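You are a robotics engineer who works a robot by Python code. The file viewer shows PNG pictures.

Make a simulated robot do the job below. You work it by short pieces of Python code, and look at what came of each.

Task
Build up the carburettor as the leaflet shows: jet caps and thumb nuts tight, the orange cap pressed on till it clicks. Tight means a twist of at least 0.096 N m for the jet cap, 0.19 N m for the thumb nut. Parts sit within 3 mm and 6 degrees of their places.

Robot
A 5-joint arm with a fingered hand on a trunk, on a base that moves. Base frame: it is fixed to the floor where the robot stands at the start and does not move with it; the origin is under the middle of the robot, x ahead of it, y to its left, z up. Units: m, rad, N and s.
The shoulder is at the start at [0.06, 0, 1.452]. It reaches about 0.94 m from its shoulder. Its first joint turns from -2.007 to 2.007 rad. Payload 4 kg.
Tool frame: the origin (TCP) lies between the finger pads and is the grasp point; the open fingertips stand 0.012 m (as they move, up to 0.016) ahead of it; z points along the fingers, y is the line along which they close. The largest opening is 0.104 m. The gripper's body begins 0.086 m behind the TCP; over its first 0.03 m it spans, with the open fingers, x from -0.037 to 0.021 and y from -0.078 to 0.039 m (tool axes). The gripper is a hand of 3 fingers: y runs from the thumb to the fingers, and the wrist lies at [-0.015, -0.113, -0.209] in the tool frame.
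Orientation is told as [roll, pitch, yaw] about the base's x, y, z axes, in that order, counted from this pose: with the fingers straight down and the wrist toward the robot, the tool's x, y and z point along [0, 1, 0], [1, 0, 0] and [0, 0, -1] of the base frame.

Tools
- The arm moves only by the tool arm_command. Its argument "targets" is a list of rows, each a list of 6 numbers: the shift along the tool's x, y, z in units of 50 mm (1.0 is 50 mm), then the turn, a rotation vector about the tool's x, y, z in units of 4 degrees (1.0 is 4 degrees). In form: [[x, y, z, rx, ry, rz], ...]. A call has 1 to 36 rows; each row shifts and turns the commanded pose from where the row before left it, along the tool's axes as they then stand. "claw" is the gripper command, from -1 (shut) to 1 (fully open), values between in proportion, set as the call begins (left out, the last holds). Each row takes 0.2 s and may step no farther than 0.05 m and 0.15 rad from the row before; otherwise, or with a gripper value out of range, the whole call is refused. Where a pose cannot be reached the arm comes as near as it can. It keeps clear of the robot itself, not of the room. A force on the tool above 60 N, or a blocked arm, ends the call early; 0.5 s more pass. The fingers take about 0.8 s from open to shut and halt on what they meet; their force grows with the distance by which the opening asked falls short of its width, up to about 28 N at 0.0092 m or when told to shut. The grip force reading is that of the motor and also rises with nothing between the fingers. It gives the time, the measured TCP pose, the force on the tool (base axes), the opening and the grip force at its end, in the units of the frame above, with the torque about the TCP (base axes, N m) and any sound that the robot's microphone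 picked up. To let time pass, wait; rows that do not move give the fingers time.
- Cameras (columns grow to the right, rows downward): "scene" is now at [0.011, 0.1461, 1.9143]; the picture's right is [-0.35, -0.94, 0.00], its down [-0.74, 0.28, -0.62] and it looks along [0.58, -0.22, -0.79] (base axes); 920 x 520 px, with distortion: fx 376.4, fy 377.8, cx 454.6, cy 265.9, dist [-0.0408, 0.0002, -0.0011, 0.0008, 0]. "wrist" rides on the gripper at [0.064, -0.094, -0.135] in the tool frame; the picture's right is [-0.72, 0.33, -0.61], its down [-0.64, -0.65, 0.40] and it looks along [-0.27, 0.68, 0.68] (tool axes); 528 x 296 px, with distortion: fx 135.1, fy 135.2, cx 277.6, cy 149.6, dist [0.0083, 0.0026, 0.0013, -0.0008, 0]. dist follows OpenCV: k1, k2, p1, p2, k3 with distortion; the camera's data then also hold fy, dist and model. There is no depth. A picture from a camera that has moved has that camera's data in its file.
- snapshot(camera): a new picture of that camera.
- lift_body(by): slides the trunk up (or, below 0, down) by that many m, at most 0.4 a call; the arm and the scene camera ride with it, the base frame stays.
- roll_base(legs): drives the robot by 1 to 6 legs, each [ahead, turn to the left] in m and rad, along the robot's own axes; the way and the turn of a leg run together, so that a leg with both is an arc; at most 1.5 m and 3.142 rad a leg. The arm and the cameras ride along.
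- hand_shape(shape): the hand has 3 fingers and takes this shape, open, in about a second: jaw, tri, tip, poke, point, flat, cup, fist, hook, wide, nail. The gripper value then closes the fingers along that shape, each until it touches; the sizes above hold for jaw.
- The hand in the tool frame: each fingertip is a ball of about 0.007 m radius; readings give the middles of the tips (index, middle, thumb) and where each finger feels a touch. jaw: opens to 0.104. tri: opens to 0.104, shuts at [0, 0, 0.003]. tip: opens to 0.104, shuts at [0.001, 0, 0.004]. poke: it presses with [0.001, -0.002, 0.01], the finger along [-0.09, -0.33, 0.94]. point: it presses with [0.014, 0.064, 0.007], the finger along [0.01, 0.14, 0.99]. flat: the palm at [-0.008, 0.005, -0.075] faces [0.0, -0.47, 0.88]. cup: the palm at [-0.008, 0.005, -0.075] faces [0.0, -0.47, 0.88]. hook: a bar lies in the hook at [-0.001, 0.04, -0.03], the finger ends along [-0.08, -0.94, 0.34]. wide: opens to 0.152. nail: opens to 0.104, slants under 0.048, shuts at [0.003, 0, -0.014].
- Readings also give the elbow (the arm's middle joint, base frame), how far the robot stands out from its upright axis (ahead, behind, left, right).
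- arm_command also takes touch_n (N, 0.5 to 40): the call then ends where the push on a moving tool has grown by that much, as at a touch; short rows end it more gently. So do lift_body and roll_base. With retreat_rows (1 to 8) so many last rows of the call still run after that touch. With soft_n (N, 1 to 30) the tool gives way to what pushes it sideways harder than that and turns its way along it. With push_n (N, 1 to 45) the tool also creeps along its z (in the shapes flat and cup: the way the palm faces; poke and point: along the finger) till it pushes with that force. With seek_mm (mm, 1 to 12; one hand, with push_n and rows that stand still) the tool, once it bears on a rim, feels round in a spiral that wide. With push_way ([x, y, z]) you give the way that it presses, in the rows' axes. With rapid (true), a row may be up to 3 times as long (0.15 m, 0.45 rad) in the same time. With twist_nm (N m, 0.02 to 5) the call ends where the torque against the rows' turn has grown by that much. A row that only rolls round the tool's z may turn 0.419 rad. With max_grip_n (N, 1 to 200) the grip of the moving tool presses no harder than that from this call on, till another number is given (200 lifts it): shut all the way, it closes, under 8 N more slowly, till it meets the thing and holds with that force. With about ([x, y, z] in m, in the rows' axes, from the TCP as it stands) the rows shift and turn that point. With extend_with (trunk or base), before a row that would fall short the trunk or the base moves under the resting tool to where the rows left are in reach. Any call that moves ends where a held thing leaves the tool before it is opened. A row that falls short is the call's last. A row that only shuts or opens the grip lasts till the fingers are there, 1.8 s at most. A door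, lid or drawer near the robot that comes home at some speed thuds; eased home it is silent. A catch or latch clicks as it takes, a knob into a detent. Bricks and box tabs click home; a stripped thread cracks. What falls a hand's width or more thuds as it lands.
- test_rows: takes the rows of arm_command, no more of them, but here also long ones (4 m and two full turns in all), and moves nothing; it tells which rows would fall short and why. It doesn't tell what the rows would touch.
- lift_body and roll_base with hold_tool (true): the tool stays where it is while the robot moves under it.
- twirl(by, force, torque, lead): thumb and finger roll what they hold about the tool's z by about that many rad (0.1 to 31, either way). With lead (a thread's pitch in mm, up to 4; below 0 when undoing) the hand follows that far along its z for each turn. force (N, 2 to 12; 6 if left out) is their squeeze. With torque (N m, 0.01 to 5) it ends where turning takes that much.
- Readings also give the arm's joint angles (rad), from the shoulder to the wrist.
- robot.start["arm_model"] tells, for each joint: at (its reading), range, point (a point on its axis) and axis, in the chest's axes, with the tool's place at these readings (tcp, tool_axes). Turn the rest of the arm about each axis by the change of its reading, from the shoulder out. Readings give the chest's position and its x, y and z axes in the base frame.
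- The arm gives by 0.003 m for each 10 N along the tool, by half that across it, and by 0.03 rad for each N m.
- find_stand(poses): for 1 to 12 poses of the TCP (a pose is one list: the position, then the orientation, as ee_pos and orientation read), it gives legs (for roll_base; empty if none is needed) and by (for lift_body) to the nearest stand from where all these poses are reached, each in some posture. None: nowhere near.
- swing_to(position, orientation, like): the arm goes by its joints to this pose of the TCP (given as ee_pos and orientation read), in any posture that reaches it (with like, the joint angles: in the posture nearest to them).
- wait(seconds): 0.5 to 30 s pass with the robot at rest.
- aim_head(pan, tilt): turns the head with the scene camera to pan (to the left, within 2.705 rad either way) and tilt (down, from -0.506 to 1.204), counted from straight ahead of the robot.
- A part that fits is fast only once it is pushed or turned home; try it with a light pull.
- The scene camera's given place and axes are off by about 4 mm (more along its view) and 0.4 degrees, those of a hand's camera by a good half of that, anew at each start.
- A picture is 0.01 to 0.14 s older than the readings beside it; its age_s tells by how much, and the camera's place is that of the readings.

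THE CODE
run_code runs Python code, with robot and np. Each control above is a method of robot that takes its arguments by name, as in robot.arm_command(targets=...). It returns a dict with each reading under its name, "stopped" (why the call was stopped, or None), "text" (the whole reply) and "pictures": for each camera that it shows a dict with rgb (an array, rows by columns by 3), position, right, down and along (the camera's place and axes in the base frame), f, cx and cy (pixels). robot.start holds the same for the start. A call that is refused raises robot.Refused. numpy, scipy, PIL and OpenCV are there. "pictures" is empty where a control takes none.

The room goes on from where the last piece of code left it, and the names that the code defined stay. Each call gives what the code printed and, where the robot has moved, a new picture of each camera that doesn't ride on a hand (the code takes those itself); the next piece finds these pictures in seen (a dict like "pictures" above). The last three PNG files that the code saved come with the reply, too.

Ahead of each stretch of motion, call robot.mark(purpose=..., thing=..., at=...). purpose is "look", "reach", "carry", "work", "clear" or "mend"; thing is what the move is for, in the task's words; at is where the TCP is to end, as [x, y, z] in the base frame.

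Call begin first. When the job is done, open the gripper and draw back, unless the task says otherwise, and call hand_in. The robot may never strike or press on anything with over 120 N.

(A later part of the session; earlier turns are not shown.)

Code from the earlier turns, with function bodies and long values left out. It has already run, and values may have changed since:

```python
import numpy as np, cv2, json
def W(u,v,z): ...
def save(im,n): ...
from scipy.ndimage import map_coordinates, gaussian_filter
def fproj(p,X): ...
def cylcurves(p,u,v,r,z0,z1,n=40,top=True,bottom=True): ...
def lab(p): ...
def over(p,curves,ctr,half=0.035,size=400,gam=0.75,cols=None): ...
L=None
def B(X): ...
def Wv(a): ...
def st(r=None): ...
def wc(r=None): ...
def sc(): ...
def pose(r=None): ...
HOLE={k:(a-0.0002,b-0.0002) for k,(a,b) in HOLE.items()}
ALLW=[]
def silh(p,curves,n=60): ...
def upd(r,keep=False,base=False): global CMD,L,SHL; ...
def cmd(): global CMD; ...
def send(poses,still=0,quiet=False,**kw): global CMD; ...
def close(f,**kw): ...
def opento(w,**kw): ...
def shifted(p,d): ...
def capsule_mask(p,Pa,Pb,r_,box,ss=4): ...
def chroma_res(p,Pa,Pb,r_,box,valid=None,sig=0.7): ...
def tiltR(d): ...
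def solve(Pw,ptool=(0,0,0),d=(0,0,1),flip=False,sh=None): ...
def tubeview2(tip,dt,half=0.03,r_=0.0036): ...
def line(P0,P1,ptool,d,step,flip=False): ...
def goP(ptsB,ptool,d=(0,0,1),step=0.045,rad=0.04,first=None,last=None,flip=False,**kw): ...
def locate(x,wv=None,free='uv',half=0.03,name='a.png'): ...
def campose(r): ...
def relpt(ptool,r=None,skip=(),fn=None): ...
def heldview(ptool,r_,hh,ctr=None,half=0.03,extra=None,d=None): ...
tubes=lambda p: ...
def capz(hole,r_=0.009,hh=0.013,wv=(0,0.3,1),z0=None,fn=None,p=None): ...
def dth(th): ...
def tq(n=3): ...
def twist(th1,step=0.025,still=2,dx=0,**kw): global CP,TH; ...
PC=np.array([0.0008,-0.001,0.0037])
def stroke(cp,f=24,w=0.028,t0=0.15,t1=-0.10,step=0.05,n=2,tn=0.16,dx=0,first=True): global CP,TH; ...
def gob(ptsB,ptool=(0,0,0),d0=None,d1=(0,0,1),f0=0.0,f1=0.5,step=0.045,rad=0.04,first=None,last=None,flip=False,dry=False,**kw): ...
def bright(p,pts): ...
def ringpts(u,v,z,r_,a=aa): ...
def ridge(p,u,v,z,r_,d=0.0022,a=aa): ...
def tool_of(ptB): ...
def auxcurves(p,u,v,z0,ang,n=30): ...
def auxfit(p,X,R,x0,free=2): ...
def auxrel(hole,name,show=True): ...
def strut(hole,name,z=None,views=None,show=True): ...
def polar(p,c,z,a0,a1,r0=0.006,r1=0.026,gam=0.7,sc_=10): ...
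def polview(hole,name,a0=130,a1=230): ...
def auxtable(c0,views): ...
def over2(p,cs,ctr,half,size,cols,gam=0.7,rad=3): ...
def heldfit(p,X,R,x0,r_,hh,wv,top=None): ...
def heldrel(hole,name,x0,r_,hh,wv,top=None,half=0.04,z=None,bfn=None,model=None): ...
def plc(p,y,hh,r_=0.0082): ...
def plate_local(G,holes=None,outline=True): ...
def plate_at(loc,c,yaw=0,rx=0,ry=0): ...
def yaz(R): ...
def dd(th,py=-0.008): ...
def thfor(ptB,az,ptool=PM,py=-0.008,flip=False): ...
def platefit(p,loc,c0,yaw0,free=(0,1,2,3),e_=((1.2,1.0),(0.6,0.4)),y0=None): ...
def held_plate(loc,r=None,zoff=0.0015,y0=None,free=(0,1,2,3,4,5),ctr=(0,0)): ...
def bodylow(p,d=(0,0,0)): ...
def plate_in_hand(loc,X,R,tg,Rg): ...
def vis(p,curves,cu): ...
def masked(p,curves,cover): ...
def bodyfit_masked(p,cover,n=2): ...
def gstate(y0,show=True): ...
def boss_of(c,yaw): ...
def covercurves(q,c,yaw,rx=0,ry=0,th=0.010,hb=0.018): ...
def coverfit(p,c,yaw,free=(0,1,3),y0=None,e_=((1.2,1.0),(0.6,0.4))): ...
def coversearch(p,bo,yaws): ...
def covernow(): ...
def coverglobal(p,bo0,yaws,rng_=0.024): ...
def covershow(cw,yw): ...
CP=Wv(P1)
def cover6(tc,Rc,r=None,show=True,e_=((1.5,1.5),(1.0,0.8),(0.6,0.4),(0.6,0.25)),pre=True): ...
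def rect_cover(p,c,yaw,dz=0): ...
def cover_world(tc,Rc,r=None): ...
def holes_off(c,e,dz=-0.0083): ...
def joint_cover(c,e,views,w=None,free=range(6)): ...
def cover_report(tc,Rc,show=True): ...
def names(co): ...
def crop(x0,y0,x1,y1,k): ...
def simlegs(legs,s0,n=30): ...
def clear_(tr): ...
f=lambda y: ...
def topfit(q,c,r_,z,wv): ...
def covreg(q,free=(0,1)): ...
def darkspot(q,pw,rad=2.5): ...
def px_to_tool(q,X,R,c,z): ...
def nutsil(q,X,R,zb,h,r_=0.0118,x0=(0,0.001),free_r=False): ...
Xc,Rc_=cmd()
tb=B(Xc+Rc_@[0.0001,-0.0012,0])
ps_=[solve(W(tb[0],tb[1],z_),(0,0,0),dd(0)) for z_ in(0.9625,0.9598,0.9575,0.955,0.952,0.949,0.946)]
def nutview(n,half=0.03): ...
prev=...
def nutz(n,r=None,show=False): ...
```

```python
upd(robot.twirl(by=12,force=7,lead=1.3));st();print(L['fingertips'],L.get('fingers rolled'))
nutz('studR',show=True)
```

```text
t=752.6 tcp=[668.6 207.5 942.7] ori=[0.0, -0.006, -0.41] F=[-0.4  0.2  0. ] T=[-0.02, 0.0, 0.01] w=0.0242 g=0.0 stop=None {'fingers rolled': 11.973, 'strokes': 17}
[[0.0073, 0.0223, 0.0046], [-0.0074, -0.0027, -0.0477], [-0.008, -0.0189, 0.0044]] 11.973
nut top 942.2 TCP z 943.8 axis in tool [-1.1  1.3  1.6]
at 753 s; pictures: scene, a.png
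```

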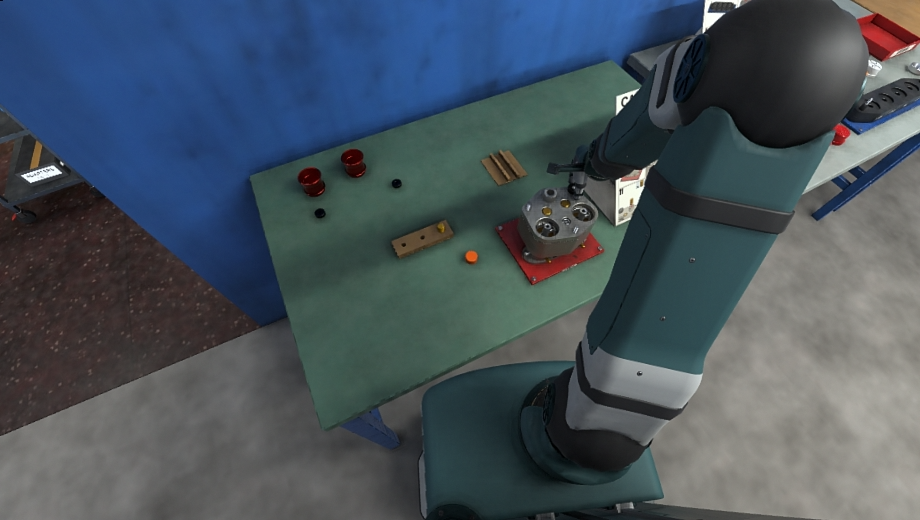

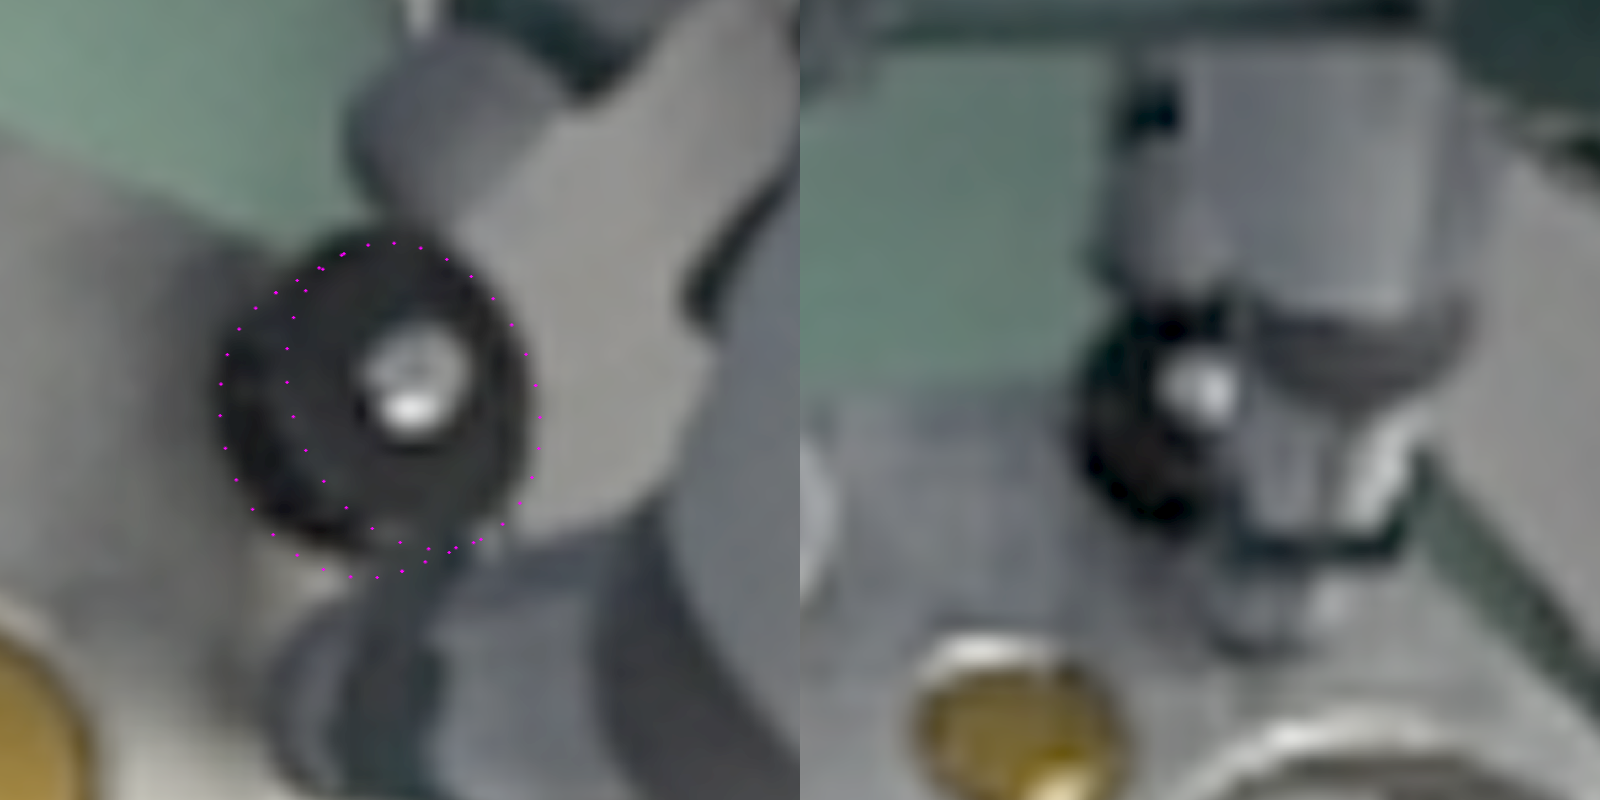

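```python
upd(robot.twirl(by=14,force=8,lead=1.0));st();print(L['fingertips'],L.get('fingers rolled'))
nutz('studR',show=True)
```

```text
t=775.2 tcp=[668.1 207.6 942. ] ori=[0.003, -0.006, -0.41] F=[1.  0.8 0.5] T=[0.0, 0.0, -0.03] w=0.0115 g=8.6 stop=the wrist has no room to roll {'touch': [[0.0006, 0.0136, 0.0045], None, [-0.0003, -0.0115, 0.0026]], 'fingers rolled': 4.66, 'strokes': 7}
[[-0.0005, 0.0133, 0.0034], [-0.0085, -0.0029, -0.0586], [0.0003, -0.0136, 0.0029]] 4.66
nut top 941.5 TCP z 941.4 axis in tool [-0.9  1.2 -0. ]
at 775 s; pictures: scene, a.png
```

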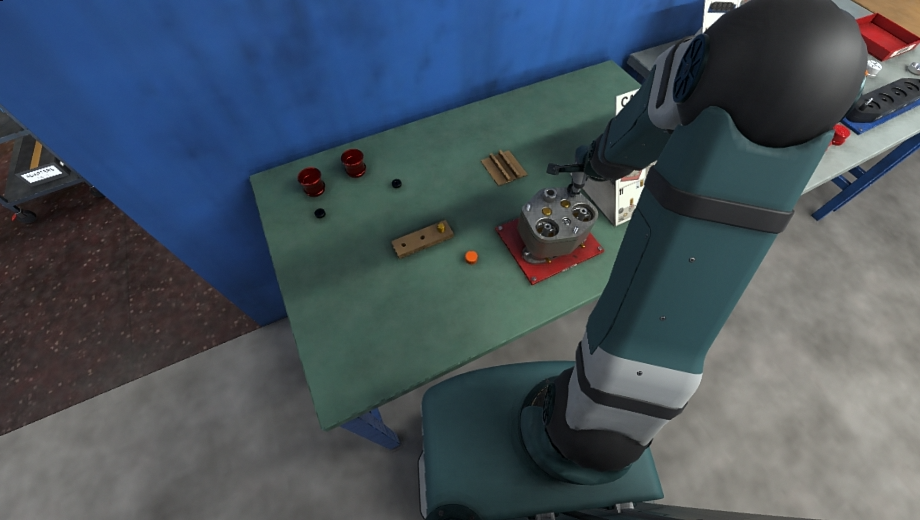

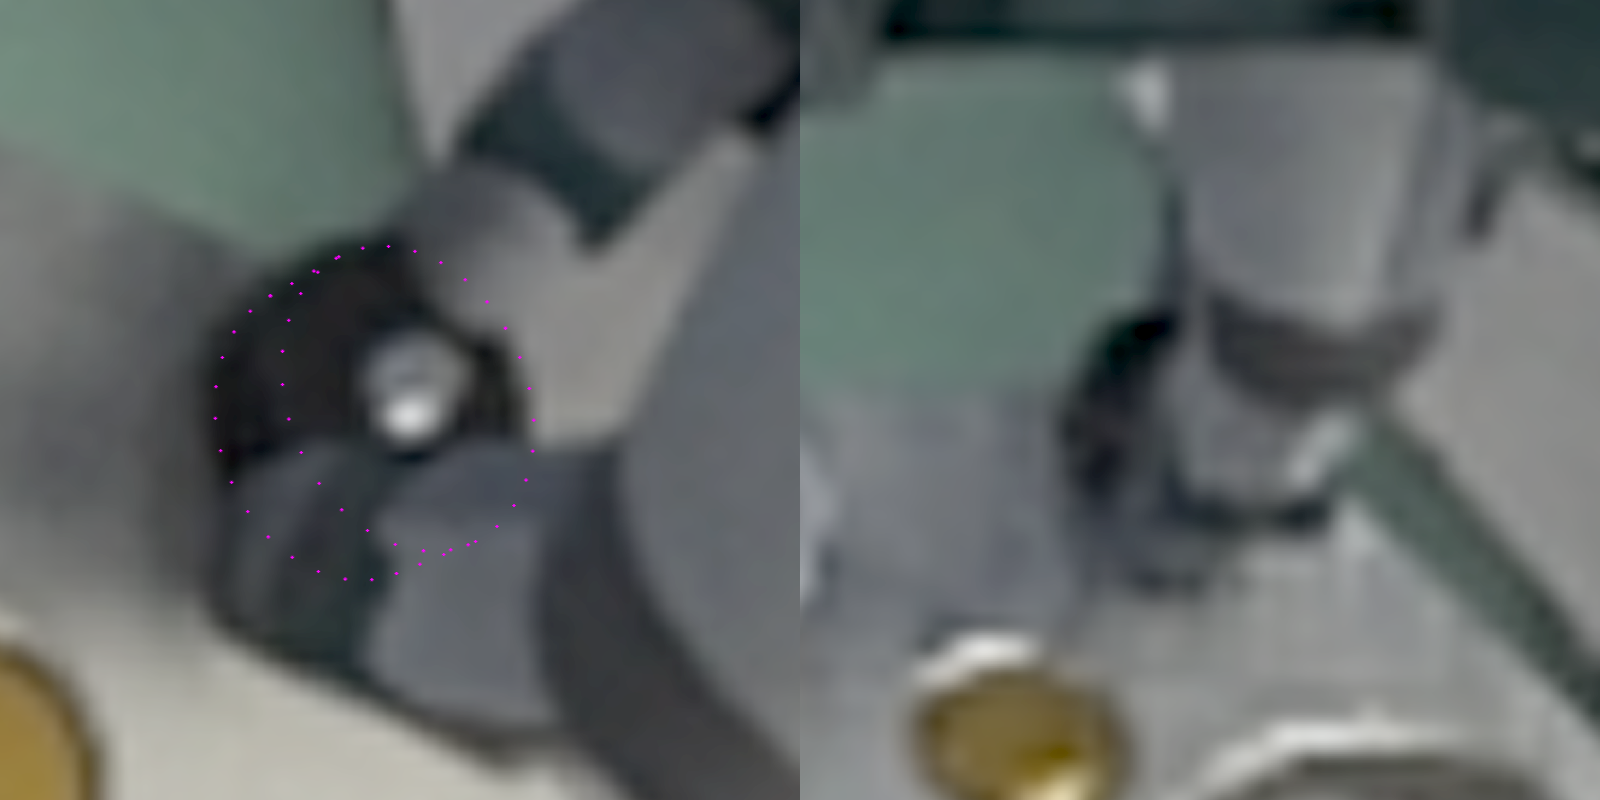

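```python
Xc,Rc_=cmd();print(B(Xc)*1000)
axR=B(pose()[0]+pose()[1]@[0.0002,0.001,0]);print('axis',axR*1000, B(Xc+Rc_@[0.0002,0.001,0])*1000)
def cpfor(ax,z,left=0.0013):
    Xs,Rs=solve(W(ax[0],ax[1],z),PC,dth(0));c=B(W(ax[0],ax[1],z)+Rs[:,0]*left);c[2]=z;return c
TH=0.0
Tz=stroke(cpfor(axR,0.9385),f=24,w=0.030,t0=0.15,t1=-0.12,step=0.04,n=3,tn=0.28)
print(L['fingertips'],L.get('touch'))
nutz('studR',show=True)
```

```text
[668.7878 206.976  942.6831]
axis [669.047  208.4206 941.7308] [669.2731 207.8729 942.6911]
t=779.0 tcp=[669.3 208.6 941.7] ori=[-0.148, 0.001, -0.195] F=[ 1.1 -1.2  0. ] T=[0.02, -0.03, -0.03] w=0.0167 g=21.5 stop=None {'touch': [[0.0007, 0.0109, 0.0027], None, [0.0007, -0.0126, 0.0025]]}
   rows 1 pose [669.1 209.1 942. ] cmd [668.7 210.  942.3] meanF [ 0.5 -0.5  0. ] tips [[0.0, 0.0121, 0.0033], [-0.0093, -0.0037, -0.0527], [0.0019, -0.0148, 0.0018]]
pinch [668.4718 208.3163 938.2687]
t=781.1 tcp=[664.1 211.9 942. ] ori=[0.118, 0.002, -0.57] F=[-13.9  10.9  -0.3] T=[0.06, 0.03, 0.1] w=0.0131 g=23.7 stop=None {'touch': [[0.0018, 0.0084, 0.0027], None, [-0.0038, -0.011, 0.0006]]}
   rows 7 pose [664.6 212.6 942.2] cmd [669.6 209.  942.1] meanF  tips [[0.0028, 0.0071, 0.0017], [-0.0097, -0.0017, -0.0594], [-0.0031, -0.0131, 0.0011]]
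pinch [663.027  212.9008 938.621 ]
[0.1  0.17 0.17 0.1 ] [0.04  0.01  0.135]
[[0.0028, 0.0071, 0.0017], [-0.0097, -0.0017, -0.0594], [-0.0031, -0.0131, 0.0011]] [[0.0018, 0.0084, 0.0027], None, [-0.0038, -0.011, 0.0006]]
nut top 942.3 TCP z 942.4 axis in tool [-7.9  1.  -0.8]
at 783 s; pictures: scene, a.png
```

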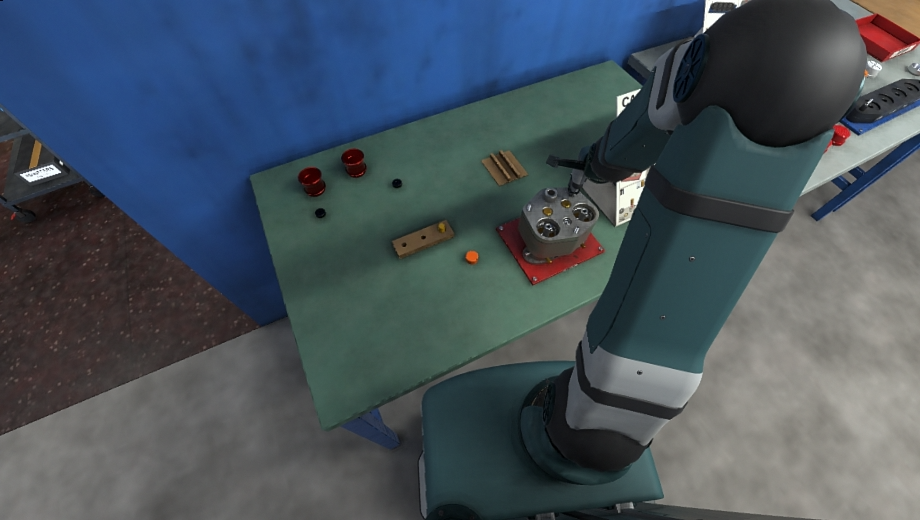

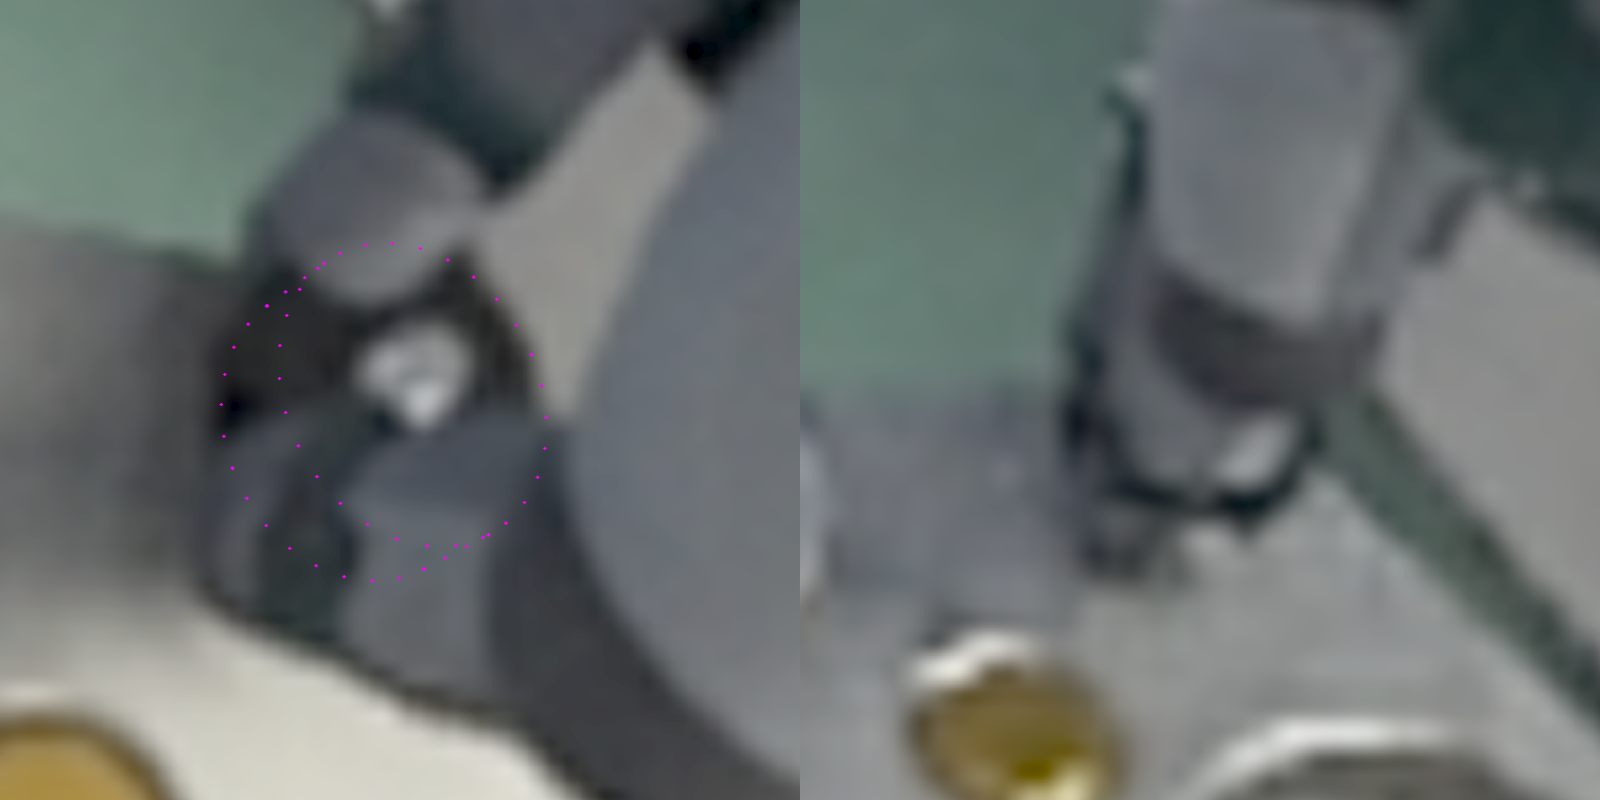

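```python
for r in ALLW:
    if (210<r['time']<268 or 440<r['time']<466 or r['time']>770):
        X,R=pose(r)
        print(r['time'],r['shape'],'th',round(-r['orientation'][0],3),'g',r['grip_force'],'Ftool',np.round(R.T@r['force'],1),'Tz',r['wrist_torque'][2],np.round(B(X)*1000,1),np.round(np.array(r['fingertips'])*1000,1).tolist())
```

```text
210.6 tip th -0.001 g 9.1 Ftool [-0.7 -1.5 -5.3] Tz -0.06 [587.5 187.1 927.8] [[0.9, 13.5, 3.1], [-8.3, -3.0, -57.5], [1.6, -15.4, 3.0]]
211.7 tip th 0.12 g 0.2 Ftool [ 0.1 -0.1 -0.2] Tz -0.03 [587.3 187.7 930.2] [[1.1, 19.7, 3.9], [-7.4, -3.8, -54.6], [0.9, -21.0, 2.7]]
212.6 tip th 0.119 g 26.2 Ftool [-2.6 -0.9  0.7] Tz -0.04 [587.5 187.2 930. ] [[1.4, 12.7, 2.6], [-8.5, -3.0, -47.9], [0.2, -14.3, 2.0]]
213.9 tip th 0.02 g 26.0 Ftool [-2.6 -1.9  0.1] Tz 0.01 [587.2 188.1 929.5] [[1.1, 13.0, 3.6], [-9.0, -1.8, -58.4], [-1.7, -14.2, 3.6]]
215.4 tip th -0.098 g 26.0 Ftool [-3.7 -2.4 -0.4] Tz 0.11 [588.1 188.3 930.8] [[1.1, 13.0, 3.6], [-9.0, -1.8, -58.4], [-2.8, -13.5, 1.4]]
216.7 tip th -0.178 g 26.1 Ftool [-10.9  -2.4  -2.2] Tz 0.07 [590.5 186.2 931. ] [[1.1, 13.0, 3.6], [-9.0, -1.8, -58.4], [-1.4, -13.6, 1.2]]
220.0 tip th -0.178 g 0.1 Ftool [-0.2  0.  -0. ] Tz 0.01 [589.6 187.2 930.4] [[0.3, 20.5, 4.2], [-9.3, -3.8, -49.5], [0.8, -19.9, 2.5]]
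221.6 tip th 0.139 g 0.0 Ftool [-0.1  1.5 -0.2] Tz -0.03 [586.6 187.8 931.2] [[0.3, 20.5, 4.2], [-9.0, -4.1, -48.2], [0.8, -19.9, 2.5]]
223.1 tip th 0.138 g 27.9 Ftool [-0.1 -2.3  0.4] Tz 0.02 [586.4 187.6 931.1] [[0.8, 12.1, 3.8], [-8.7, -3.8, -52.8], [0.3, -14.8, 2.8]]
225.4 tip th -0.022 g 28.3 Ftool [-2.9 -0.6 -1. ] Tz 0.01 [587.8 187.3 930.7] [[1.4, 12.8, 4.0], [-8.0, -2.2, -59.6], [-2.2, -14.4, 2.4]]
228.4 tip th -0.172 g 19.0 Ftool [ 4.  10.1  0.4] Tz -0.01 [587.4 192.3 932.4] [[1.6, 8.5, 2.9], [-8.0, -2.2, -59.6], [9.9, 5.2, -3.8]]
230.5 tip th 0.002 g 0.0 Ftool [ 0.8 -0.6 -0.3] Tz 0.02 [586.5 188.5 947.2] [[0.2, 22.4, 4.2], [-8.4, -4.4, -46.9], [-0.3, -24.3, 2.9]]
231.4 tip th 0.002 g 0.0 Ftool [ 0.3 -0.2 -0.5] Tz -0.01 [586.7 187.8 930.1] [[0.4, 18.7, 4.3], [-8.4, -4.4, -46.9], [0.4, -19.0, 2.8]]
236.8 tip th 0.002 g 0.1 Ftool [ 0.7 -0.2 -0. ] Tz -0.01 [586.9 187.9 929.7] [[1.0, 18.8, 4.0], [-8.8, -3.1, -51.2], [-0.3, -20.6, 3.0]]
247.9 tip th 0.002 g 0.0 Ftool [-0.7  0.1  0. ] Tz 0.02 [586.9 187.9 929.7] [[7.8, 15.7, 5.0], [-8.0, -3.2, -52.2], [-6.3, -18.0, 3.0]]
248.7 tip th 0.098 g 0.1 Ftool [-0.3  0.4 -0.6] Tz -0.01 [587.5 187.  952. ] [[1.3, 21.6, 4.8], [-9.2, -4.4, -47.3], [0.7, -22.8, 2.1]]
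249.6 tri th 0.1 g 0.1 Ftool [ 0.1 -0.5  0.9] Tz -0.02 [587.5 187.6 951.1] [[8.1, 58.1, 3.1], [-9.4, 52.5, 4.7], [0.1, -57.8, 1.6]]
251.7 tri th 0.098 g 0.1 Ftool [ 0.5 -0.3  0.7] Tz -0.03 [587.1 185.7 929.4] [[8.0, 18.0, 3.9], [-9.5, 18.7, 2.9], [-0.8, -18.3, 1.3]]
253.0 tri th 0.096 g 16.6 Ftool [-0.9  0.7  0.3] Tz 0.01 [587.  186.1 929.5] [[8.3, 11.8, 4.1], [-9.3, 12.0, 3.4], [0.8, -12.6, 2.3]]
255.1 tri th -0.036 g 22.4 Ftool [ 1.9 -1.2 -0.1] Tz 0.11 [586.6 185.1 929.2] [[8.3, 11.8, 4.1], [-9.3, 12.0, 3.4], [-1.8, -12.3, 1.9]]
258.6 tri th -0.14 g 26.3 Ftool [ 1.8 -0.4 -0.4] Tz 0.11 [585.7 185.8 929.4] [[7.0, 11.8, 3.7], [-11.7, 10.2, 2.6], [2.2, -12.1, 2.8]]
265.2 tri th -0.143 g 0.0 Ftool [ 0.2  0.2 -0.5] Tz -0.05 [588.2 184.6 929.8] [[8.4, 21.1, 4.4], [-9.5, 21.2, 3.9], [0.1, -21.8, 3.2]]
266.0 tri th -0.001 g 0.0 Ftool [-0.6 -0.3  0.4] Tz -0.01 [586.7 186.  950.3] [[8.7, 19.9, 4.2], [-9.5, 21.2, 3.9], [0.1, -21.8, 3.2]]
266.9 tip th -0.003 g 0.2 Ftool [ 0.1 -0.2  0.9] Tz -0.01 [586.7 186.2 950. ] [[0.6, 57.7, 3.1], [-9.7, -4.0, -44.2], [0.5, -57.7, 2.2]]
440.1 tip th 0.001 g 0.1 Ftool [ 0.1  0.4 -0.6] Tz 0.02 [634.5 185.9 931.6] [[7.6, 16.1, 3.9], [-8.6, -3.4, -50.3], [-6.6, -15.4, 3.4]]
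441.4 tip th -0.14 g 0.0 Ftool [ 0.9 -0.3  1.2] Tz -0.02 [635.4 185.8 928.9] [[-0.7, 21.4, 3.9], [-8.9, -4.2, -47.1], [0.2, -21.6, 2.5]]
442.9 tip th -0.14 g 23.9 Ftool [2.4 0.9 0. ] Tz -0.01 [635.3 185.8 928.3] [[0.4, 12.2, 3.9], [-9.0, -3.7, -53.5], [0.3, -13.7, 2.5]]
444.1 tip th -0.14 g 0.0 Ftool [ 0.9 -0.3 -1.3] Tz 0.01 [635.6 185.6 929.1] [[-0.2, 20.6, 4.4], [-7.4, -4.0, -47.4], [-0.2, -22.0, 2.8]]
445.4 tip th 0.151 g 0.1 Ftool [ 0.1 -0.3 -0.8] Tz 0.03 [634.5 187.2 929.4] [[-0.2, 20.6, 4.4], [-8.3, -3.3, -47.4], [-0.2, -22.0, 2.8]]
446.7 tip th 0.149 g 23.4 Ftool [-0.5 -0.3  0.1] Tz -0.02 [634.4 187.7 928.7] [[1.2, 11.8, 4.0], [-7.5, -3.7, -51.8], [-0.2, -15.9, 1.2]]
448.2 tip th -0.103 g 23.9 Ftool [ 0.3  2.6 -1. ] Tz 0.12 [634.9 187.2 929. ] [[1.2, 11.8, 4.0], [-8.6, -1.9, -58.3], [-4.9, -13.9, 2.0]]
451.1 tip th -0.102 g 0.1 Ftool [0.3 0.1 0.5] Tz -0.01 [635.6 186.3 929.5] [[-0.2, 24.0, 4.1], [-8.3, -3.6, -48.3], [0.1, -23.9, 4.1]]
452.8 tip th 0.15 g 0.1 Ftool [-1.7 -0.6 -0.7] Tz -0.02 [586.4 186.8 930.2] [[-0.2, 24.0, 4.1], [-8.3, -3.6, -48.3], [0.1, -23.9, 4.1]]
454.7 tip th 0.15 g 23.7 Ftool [-1.9 -0.1  0.9] Tz 0.01 [587.6 187.6 928.4] [[0.8, 11.6, 4.0], [-9.0, -4.5, -53.8], [-1.6, -14.2, 2.0]]
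456.2 tip th -0.102 g 23.9 Ftool [-4.5  0.2 -1. ] Tz 0.03 [588.8 186.6 929.7] [[0.8, 11.6, 4.0], [-8.6, -3.2, -58.6], [-2.9, -14.7, 3.7]]
458.9 tip th -0.098 g 0.0 Ftool [ 0.5  0.4 -0.2] Tz 0.03 [588.6 186.9 928.2] [[0.9, 22.6, 3.6], [-8.8, -3.7, -51.1], [0.0, -23.3, 2.9]]
460.0 tip th 0.153 g 0.1 Ftool [0.3 0.3 1.2] Tz -0.03 [587.1 186.5 929.8] [[0.9, 22.6, 3.6], [-8.4, -3.9, -47.9], [0.0, -23.3, 2.9]]
461.5 tip th 0.151 g 24.5 Ftool [ 3.5  3.1 -0.8] Tz 0.07 [585.4 186.2 929.7] [[1.6, 12.0, 3.7], [-9.2, -4.2, -52.2], [0.2, -14.4, 2.5]]
463.0 tip th -0.097 g 23.3 Ftool [ 3.8  1.2 -0. ] Tz 0.14 [586.2 186.5 928.9] [[1.6, 12.0, 3.7], [-7.8, -2.4, -58.3], [-3.9, -13.4, 2.2]]
465.2 tip th -0.098 g 0.1 Ftool [-1.   0.3 -0.3] Tz -0.03 [588.8 186.5 929.8] [[-0.1, 25.1, 4.2], [-8.4, -3.4, -49.2], [-0.9, -25.6, 2.6]]
775.2 tip th -0.003 g 8.6 Ftool [-0.2  1.2 -0.5] Tz -0.03 [668.6 207.5 941.7] [[-0.5, 13.3, 3.4], [-8.5, -2.9, -58.6], [0.3, -13.6, 2.9]]
776.6 tip th -0.0 g 0.1 Ftool [0.2 0.1 0.1] Tz -0.04 [668.4 207.3 941.9] [[0.6, 23.2, 4.1], [-8.6, -4.1, -48.0], [0.1, -23.2, 3.0]]
777.5 tip th 0.148 g 0.1 Ftool [-0.4 -0.3  0.7] Tz 0.01 [669.1 210.3 942.5] [[0.6, 23.2, 4.1], [-8.9, -4.1, -46.8], [0.1, -23.2, 3.0]]
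779.0 tip th 0.148 g 21.5 Ftool [-1.5 -0.5  0.2] Tz -0.03 [669.1 209.1 942. ] [[0.0, 12.1, 3.3], [-9.3, -3.7, -52.7], [1.9, -14.8, 1.8]]
781.1 tip th -0.118 g 23.7 Ftool [17.2 -3.3  2.4] Tz 0.1 [664.6 212.6 942.2] [[2.8, 7.1, 1.7], [-9.7, -1.7, -59.4], [-3.1, -13.1, 1.1]]
at 783 s; pictures: none, as the robot has not moved
```

```python
def axis_torque(ax,n=3):
    "torque on the nut about its own axis (clockwise positive), mean of resting readings"
    rs=[L]+[robot.wait(seconds=0.5) for i in range(n)]
    X,R=pose();r=X-W(ax[0],ax[1],B(X)[2]);Ts=[]
    for q in rs:
        F=np.array(q.get('mean force',q['force']));Ts.append(q['wrist_torque'][2]+np.cross(r,F)[2])
    print('Tz about axis',np.round(Ts,3),'mean',round(np.mean(Ts),3),'F tool',np.round(R.T@F,1),'axis in tool',np.round(-R.T@r*1000,1),'tips',np.round(np.array(rs[-1]['fingertips'])*1000,1).tolist())
    return np.mean(Ts)
def nutstroke(ax,z,f=15,w=0.030,t0=0.15,t1=-0.12,step=0.04,tn=0.27,left=0.0,dx=0.002,n=2,first=True):
    global CP,TH
    if first: opento(w,quiet=True)
    CP=Wv(cpfor(ax,z,left));twist(t0,step=0.085,still=1,quiet=True)
    close(f,quiet=True);X,R=pose();print('pinched: g',L['grip_force'],'axis in tool',np.round(R.T@(W(ax[0],ax[1],z)-X)*1000,1),'F',np.round(R.T@L['force'],1),np.round(np.array(L['fingertips'])*1000,1).tolist())
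    twist(t1,step=step,still=0,twist_nm=tn,dx=dx,quiet=True);TH=-L['orientation'][0];print('theta',TH,L['stopped'],L.get('sound'),L.get('touch'))
    return axis_torque(ax,n)
axR=np.array([0.6692,0.2082])
Tz=nutstroke(axR,0.9385)
nutz('studR',show=True)
```

```text
pinched: g 15.4 axis in tool [-0.9 -1.   4.1] F [-0.7  0.6  0.9] [[-0.5, 14.9, 4.1], [-8.1, -2.5, -52.0], [0.8, -18.4, 3.0]]
theta -0.121 None None [[0.0001, 0.011, 0.0034], None, [-0.004, -0.0124, 0.0016]]
Tz about axis [0.113 0.122 0.151] mean 0.129 F tool [-1.7  2.  -0.5] axis in tool [-3.8 -1.1 -0.5] tips [[-0.5, 14.9, 4.1], [-7.6, -2.2, -59.5], [-0.6, -17.4, 2.2]]
nut top 942.4 TCP z 942.1 axis in tool [-3.4 -0.5 -0.7]
at 791 s; pictures: scene, a.png
```

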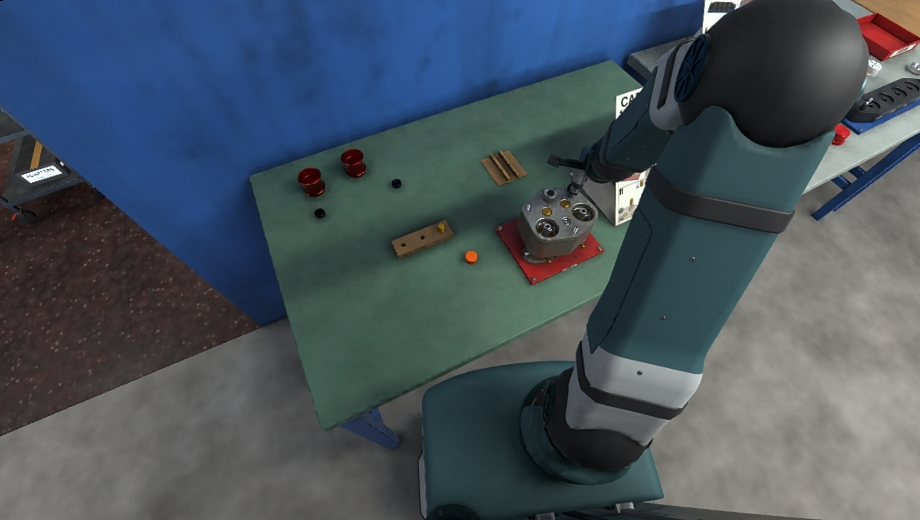

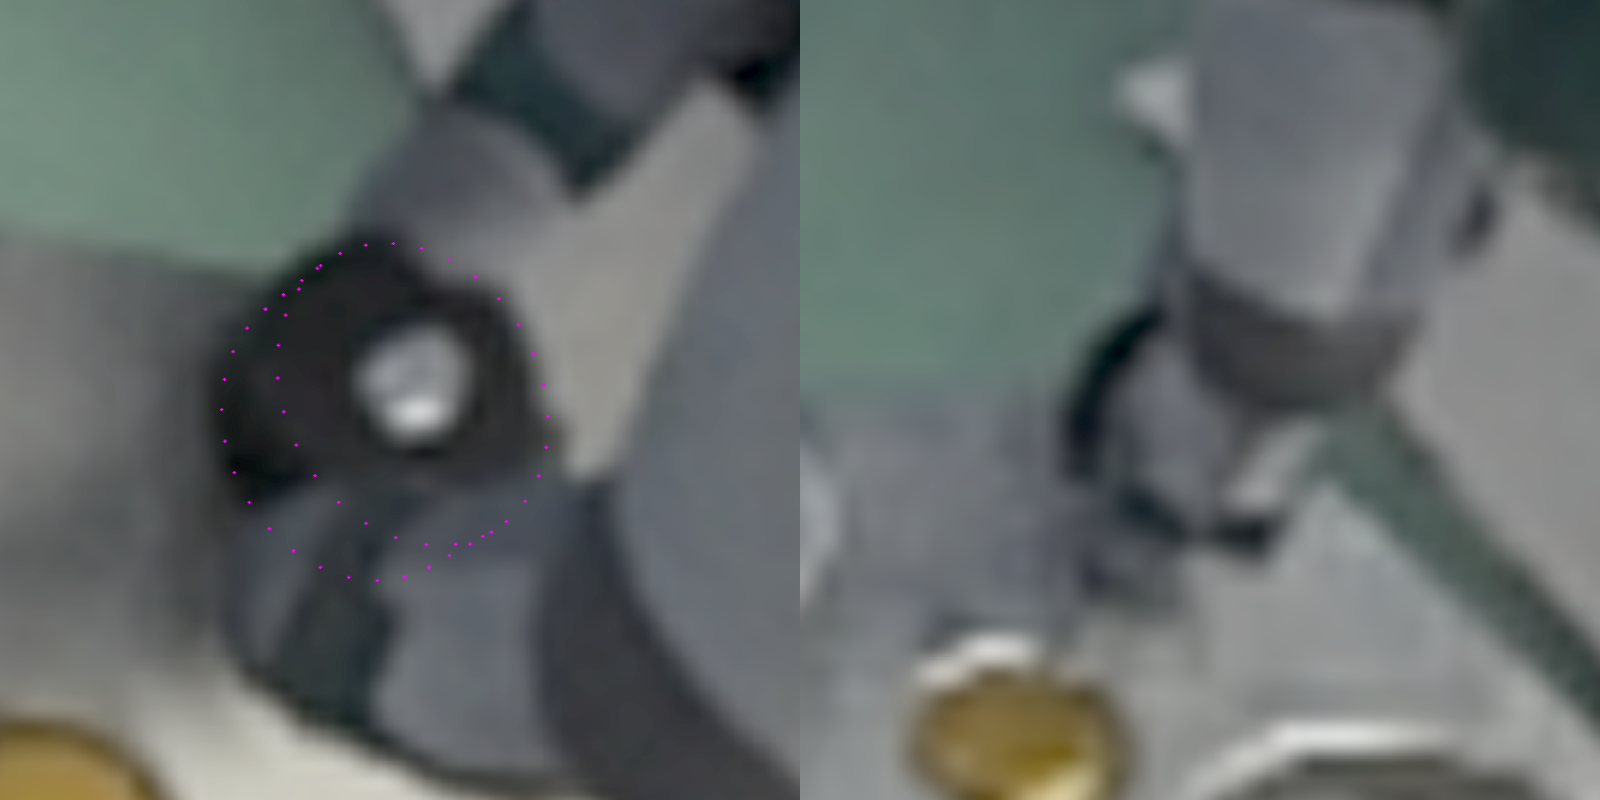

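```python
twist(TH-0.03,step=0.008,still=1,dx=-0.004,quiet=True);print(L['stopped'],L.get('sound'),L.get('touch'),L['grip_force'])
Tz=axis_torque(axR,2)
```

```text
None None [[0.0001, 0.011, 0.0041], None, [0.0013, -0.0128, 0.003]] 15.3
Tz about axis [0.194 0.194 0.204] mean 0.197 F tool [3.9 0.7 0.6] axis in tool [-0.1 -0.9 -0. ] tips [[1.2, 14.1, 3.8], [-7.6, -2.2, -59.5], [2.4, -18.3, 2.7]]
at 793 s; pictures: scene
```

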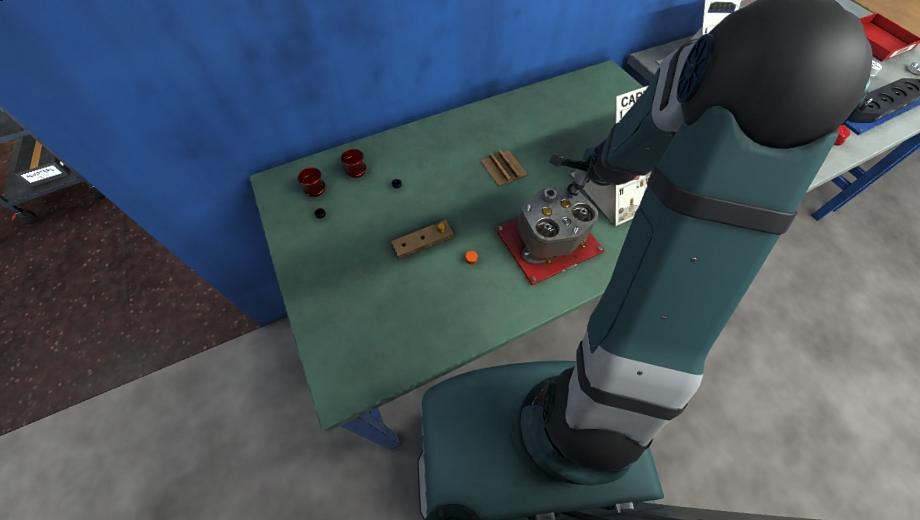

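```python
twist(TH-0.045,step=0.012,still=1,dx=-0.0015,quiet=True,max_grip_n=17);print(L['stopped'],L.get('sound'),L.get('touch'),L['grip_force'])
Tz=axis_torque(axR,3)
```

```text
None None [[-0.0017, 0.0115, 0.0043], None, [0.0023, -0.0135, 0.0035]] 16.3
Tz about axis [0.215 0.175 0.215 0.205] mean 0.203 F tool [5.8 1.7 1. ] axis in tool [ 0.6 -0.7  0.1] tips [[0.2, 15.2, 4.6], [-7.6, -2.2, -59.5], [0.4, -18.0, 2.9]]
at 795 s; pictures: scene
```

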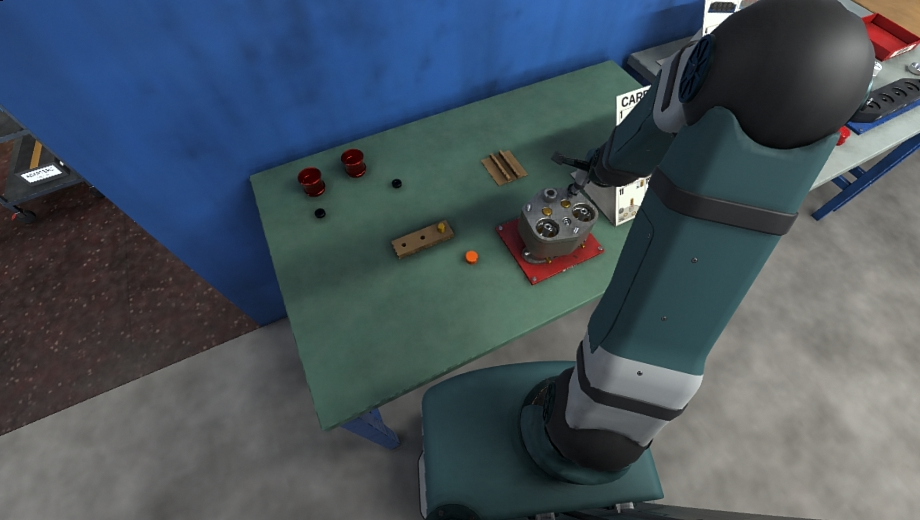

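```python
twist(TH-0.06,step=0.015,still=1,dx=0.0,quiet=True,max_grip_n=20.5);print(L['stopped'],L.get('sound'),L.get('touch'),L['grip_force'],L['gripper_width'])
Tz=axis_torque(axR,3)
```

```text
None None [[0.0002, 0.0113, 0.0036], None, [0.0008, -0.0126, 0.0026]] 20.6 0.0166
Tz about axis [0.219 0.201 0.231 0.172] mean 0.206 F tool [6.3 0.7 1.3] axis in tool [ 1.8 -0.1  0.5] tips [[0.9, 15.1, 3.3], [-7.6, -2.2, -59.5], [0.0, -16.7, 2.7]]
at 798 s; pictures: scene
```

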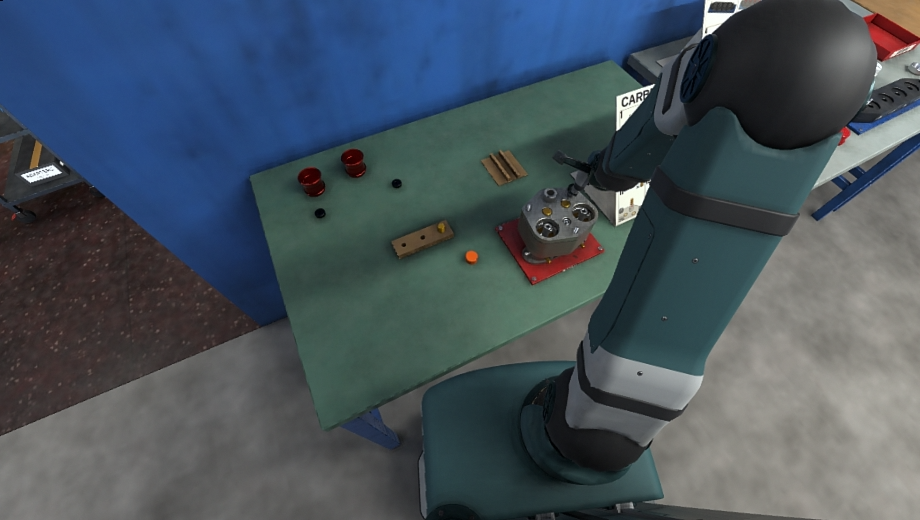

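```python
axR=np.array([0.6688,0.2086])
Tz=nutstroke(axR,0.9385,f=19,t0=0.17,t1=-0.15,step=0.04,tn=0.30,left=0.0003,dx=-0.002,n=3)
```

```text
pinched: g 8.0 axis in tool [-1.2 -1.6  3.4] F [-0.8 -0.4  0. ] [[0.7, 10.5, 3.9], [-9.7, -3.6, -52.1], [0.7, -14.6, 3.1]]
theta -0.147 None None [[0.0018, 0.0106, 0.003], None, [-0.0006, -0.0139, 0.0022]]
Tz about axis [0.187 0.098 0.116 0.095] mean 0.124 F tool [-1.4 -1.4 -0.2] axis in tool [ 1.8 -2.   0.3] tips [[2.0, 10.2, 3.9], [-8.7, -2.4, -59.6], [-0.3, -15.0, 3.1]]
at 807 s; pictures: scene
```

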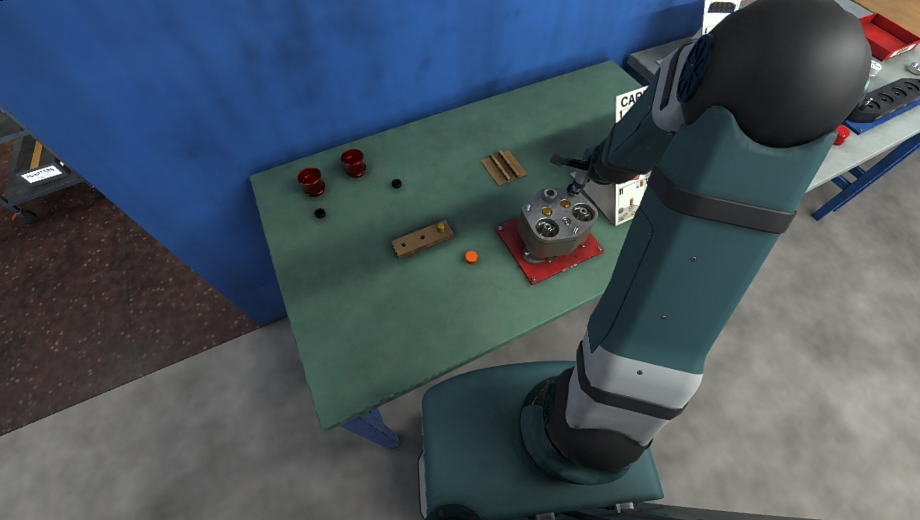

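```python
for r in ALLW[-4:]:
    X,R=pose(r)
    print(r['time'],'th',round(-r['orientation'][0],3),'g',r['grip_force'],'w',r['gripper_width'],'Ftool',np.round(R.T@r['force'],1),'T',r['wrist_torque'],np.round(B(X)*1000,1),np.round(np.array(r['fingertips'])*1000,1).tolist())
print(ALLW[-2]['text'][-300:]);print(L['text'][-300:])
ims=[]
for r in (ALLW[-8],ALLW[-5],ALLW[-2],ALLW[-1]):
    p=wc(r);ims.append(over(p,[],W(*HOLE['studR'],0.94),0.028,450,gam=0.5))
save(np.hstack(ims),'a.png')
```

```text
799.9 th -0.258 g 0.1 w 0.0316 Ftool [ 0.3 -1.1 -1.6] T [-0.03, 0.0, -0.06] [670.7 206.4 941.9] [[-0.6, 22.7, 4.2], [-8.9, -4.1, -47.9], [-0.8, -22.5, 2.6]]
801.6 th 0.171 g 0.1 w 0.0303 Ftool [0.5 0.4 0.5] T [-0.02, -0.03, 0.01] [667.6 211.1 941.8] [[-0.5, 21.3, 4.0], [-8.9, -4.0, -46.9], [-0.8, -22.5, 2.6]]
802.9 th 0.168 g 8.0 w 0.0121 Ftool [-0.8 -0.4  0. ] T [0.03, -0.04, -0.01] [667.9 210.8 941.6] [[0.7, 10.5, 3.9], [-9.7, -3.6, -52.1], [0.7, -14.6, 3.1]]
805.8 th -0.147 g 19.3 w 0.0121 Ftool [ 3.3 -0.   0.2] T [0.02, 0.02, 0.18] [671.5 208.4 941.8] [[0.6, 10.7, 3.0], [-8.7, -2.4, -59.6], [-1.0, -15.3, 2.8]]
.0]
trunk travel left (down, up): [-0.637, 0.353]
robot x, y, heading: [0.2336, -0.1974, -0.077]
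stands out: [0.586, 0.286, 0.326, 0.326]
chest position: [0.2313, -0.1975, 1.1255]
chest axes: [[0.997, -0.0775, 0.0001], [0.0775, 0.997, 0.0001], [-0.0001, -0.0001, 1.0]]
head pan, tilt: [-0.098, 1.052]
.0]
trunk travel left (down, up): [-0.637, 0.353]
robot x, y, heading: [0.2336, -0.1974, -0.077]
stands out: [0.579, 0.286, 0.326, 0.326]
chest position: [0.2315, -0.1971, 1.1255]
chest axes: [[0.997, -0.0774, -0.0001], [0.0774, 0.997, -0.0002], [0.0001, 0.0002, 1.0]]
head pan, tilt: [-0.098, 1.052]
at 807 s; pictures: a.png
```

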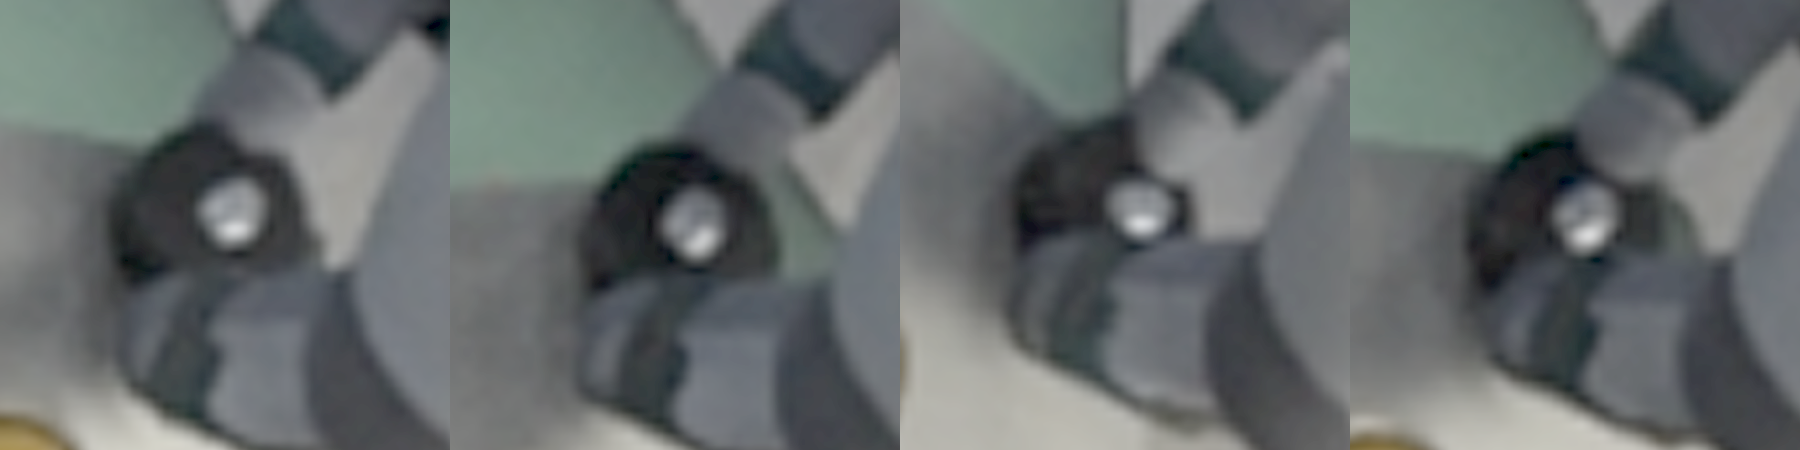

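```python
twist(TH-0.10,step=0.025,still=0,dx=-0.001,quiet=True,twist_nm=0.19);TH=-L['orientation'][0];print(TH,L['stopped'],L.get('sound'),L.get('touch'),L['grip_force'],L['gripper_width'],L['fingertips'])
Tz=axis_torque(axR,2)
```

```text
-0.247 None None [[0.0012, 0.0105, 0.0028], None, [0.0001, -0.0139, 0.0023]] 19.4 0.0117 [[0.002, 0.0102, 0.0039], [-0.0087, -0.0024, -0.0596], [-0.0005, -0.0149, 0.0033]]
Tz about axis [0.182 0.234 0.282] mean 0.233 F tool [-0.4 -2.6 -0.4] axis in tool [ 2.5 -2.   0.6] tips [[2.0, 10.2, 3.9], [-8.7, -2.4, -59.6], [-0.4, -14.4, 3.1]]
at 810 s; pictures: scene
```

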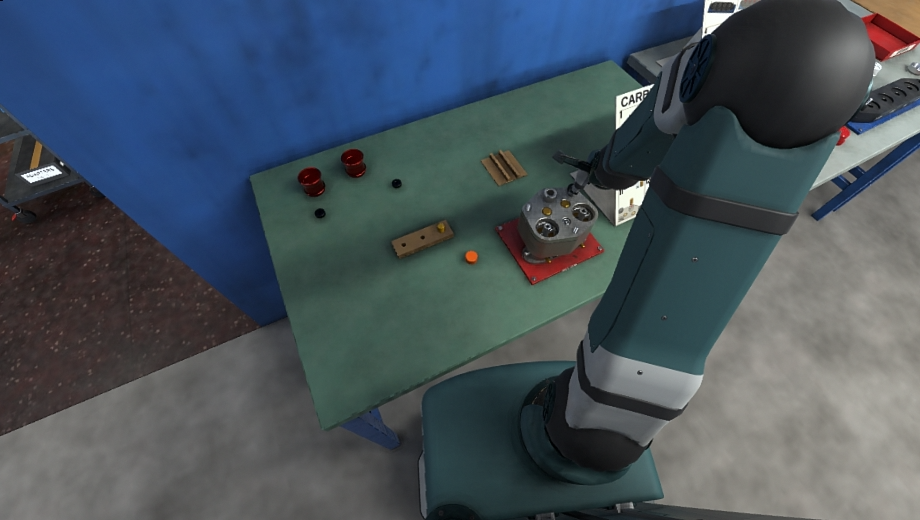

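```python
rs=[robot.wait(seconds=0.5) for i in range(3)]
print([r['wrist_torque'] for r in rs],[r['mean force'] for r in rs])
free=[(round(-r['orientation'][0],2),r['wrist_torque'][2]) for r in ALLW if r['grip_force']<1 and not r.get('touch') and r['time']>200]
a=np.array(free);print('free-air Tz mean, sd',a[:,1].mean(),a[:,1].std(),'tilted',a[a[:,0]<-0.09,1].mean(),(a[:,0]<-0.09).sum())
```

```text
[[-0.03, 0.04, 0.22], [0.02, 0.02, 0.25], [-0.01, -0.03, 0.21]] [[-2.05, 1.11, -0.01], [-2.27, 0.67, 0.18], [-2.19, 1.12, 0.29]]
free-air Tz mean, sd -0.002888888888888889 0.020882977887075844 tilted -0.005 12
at 811 s; pictures: scene
```

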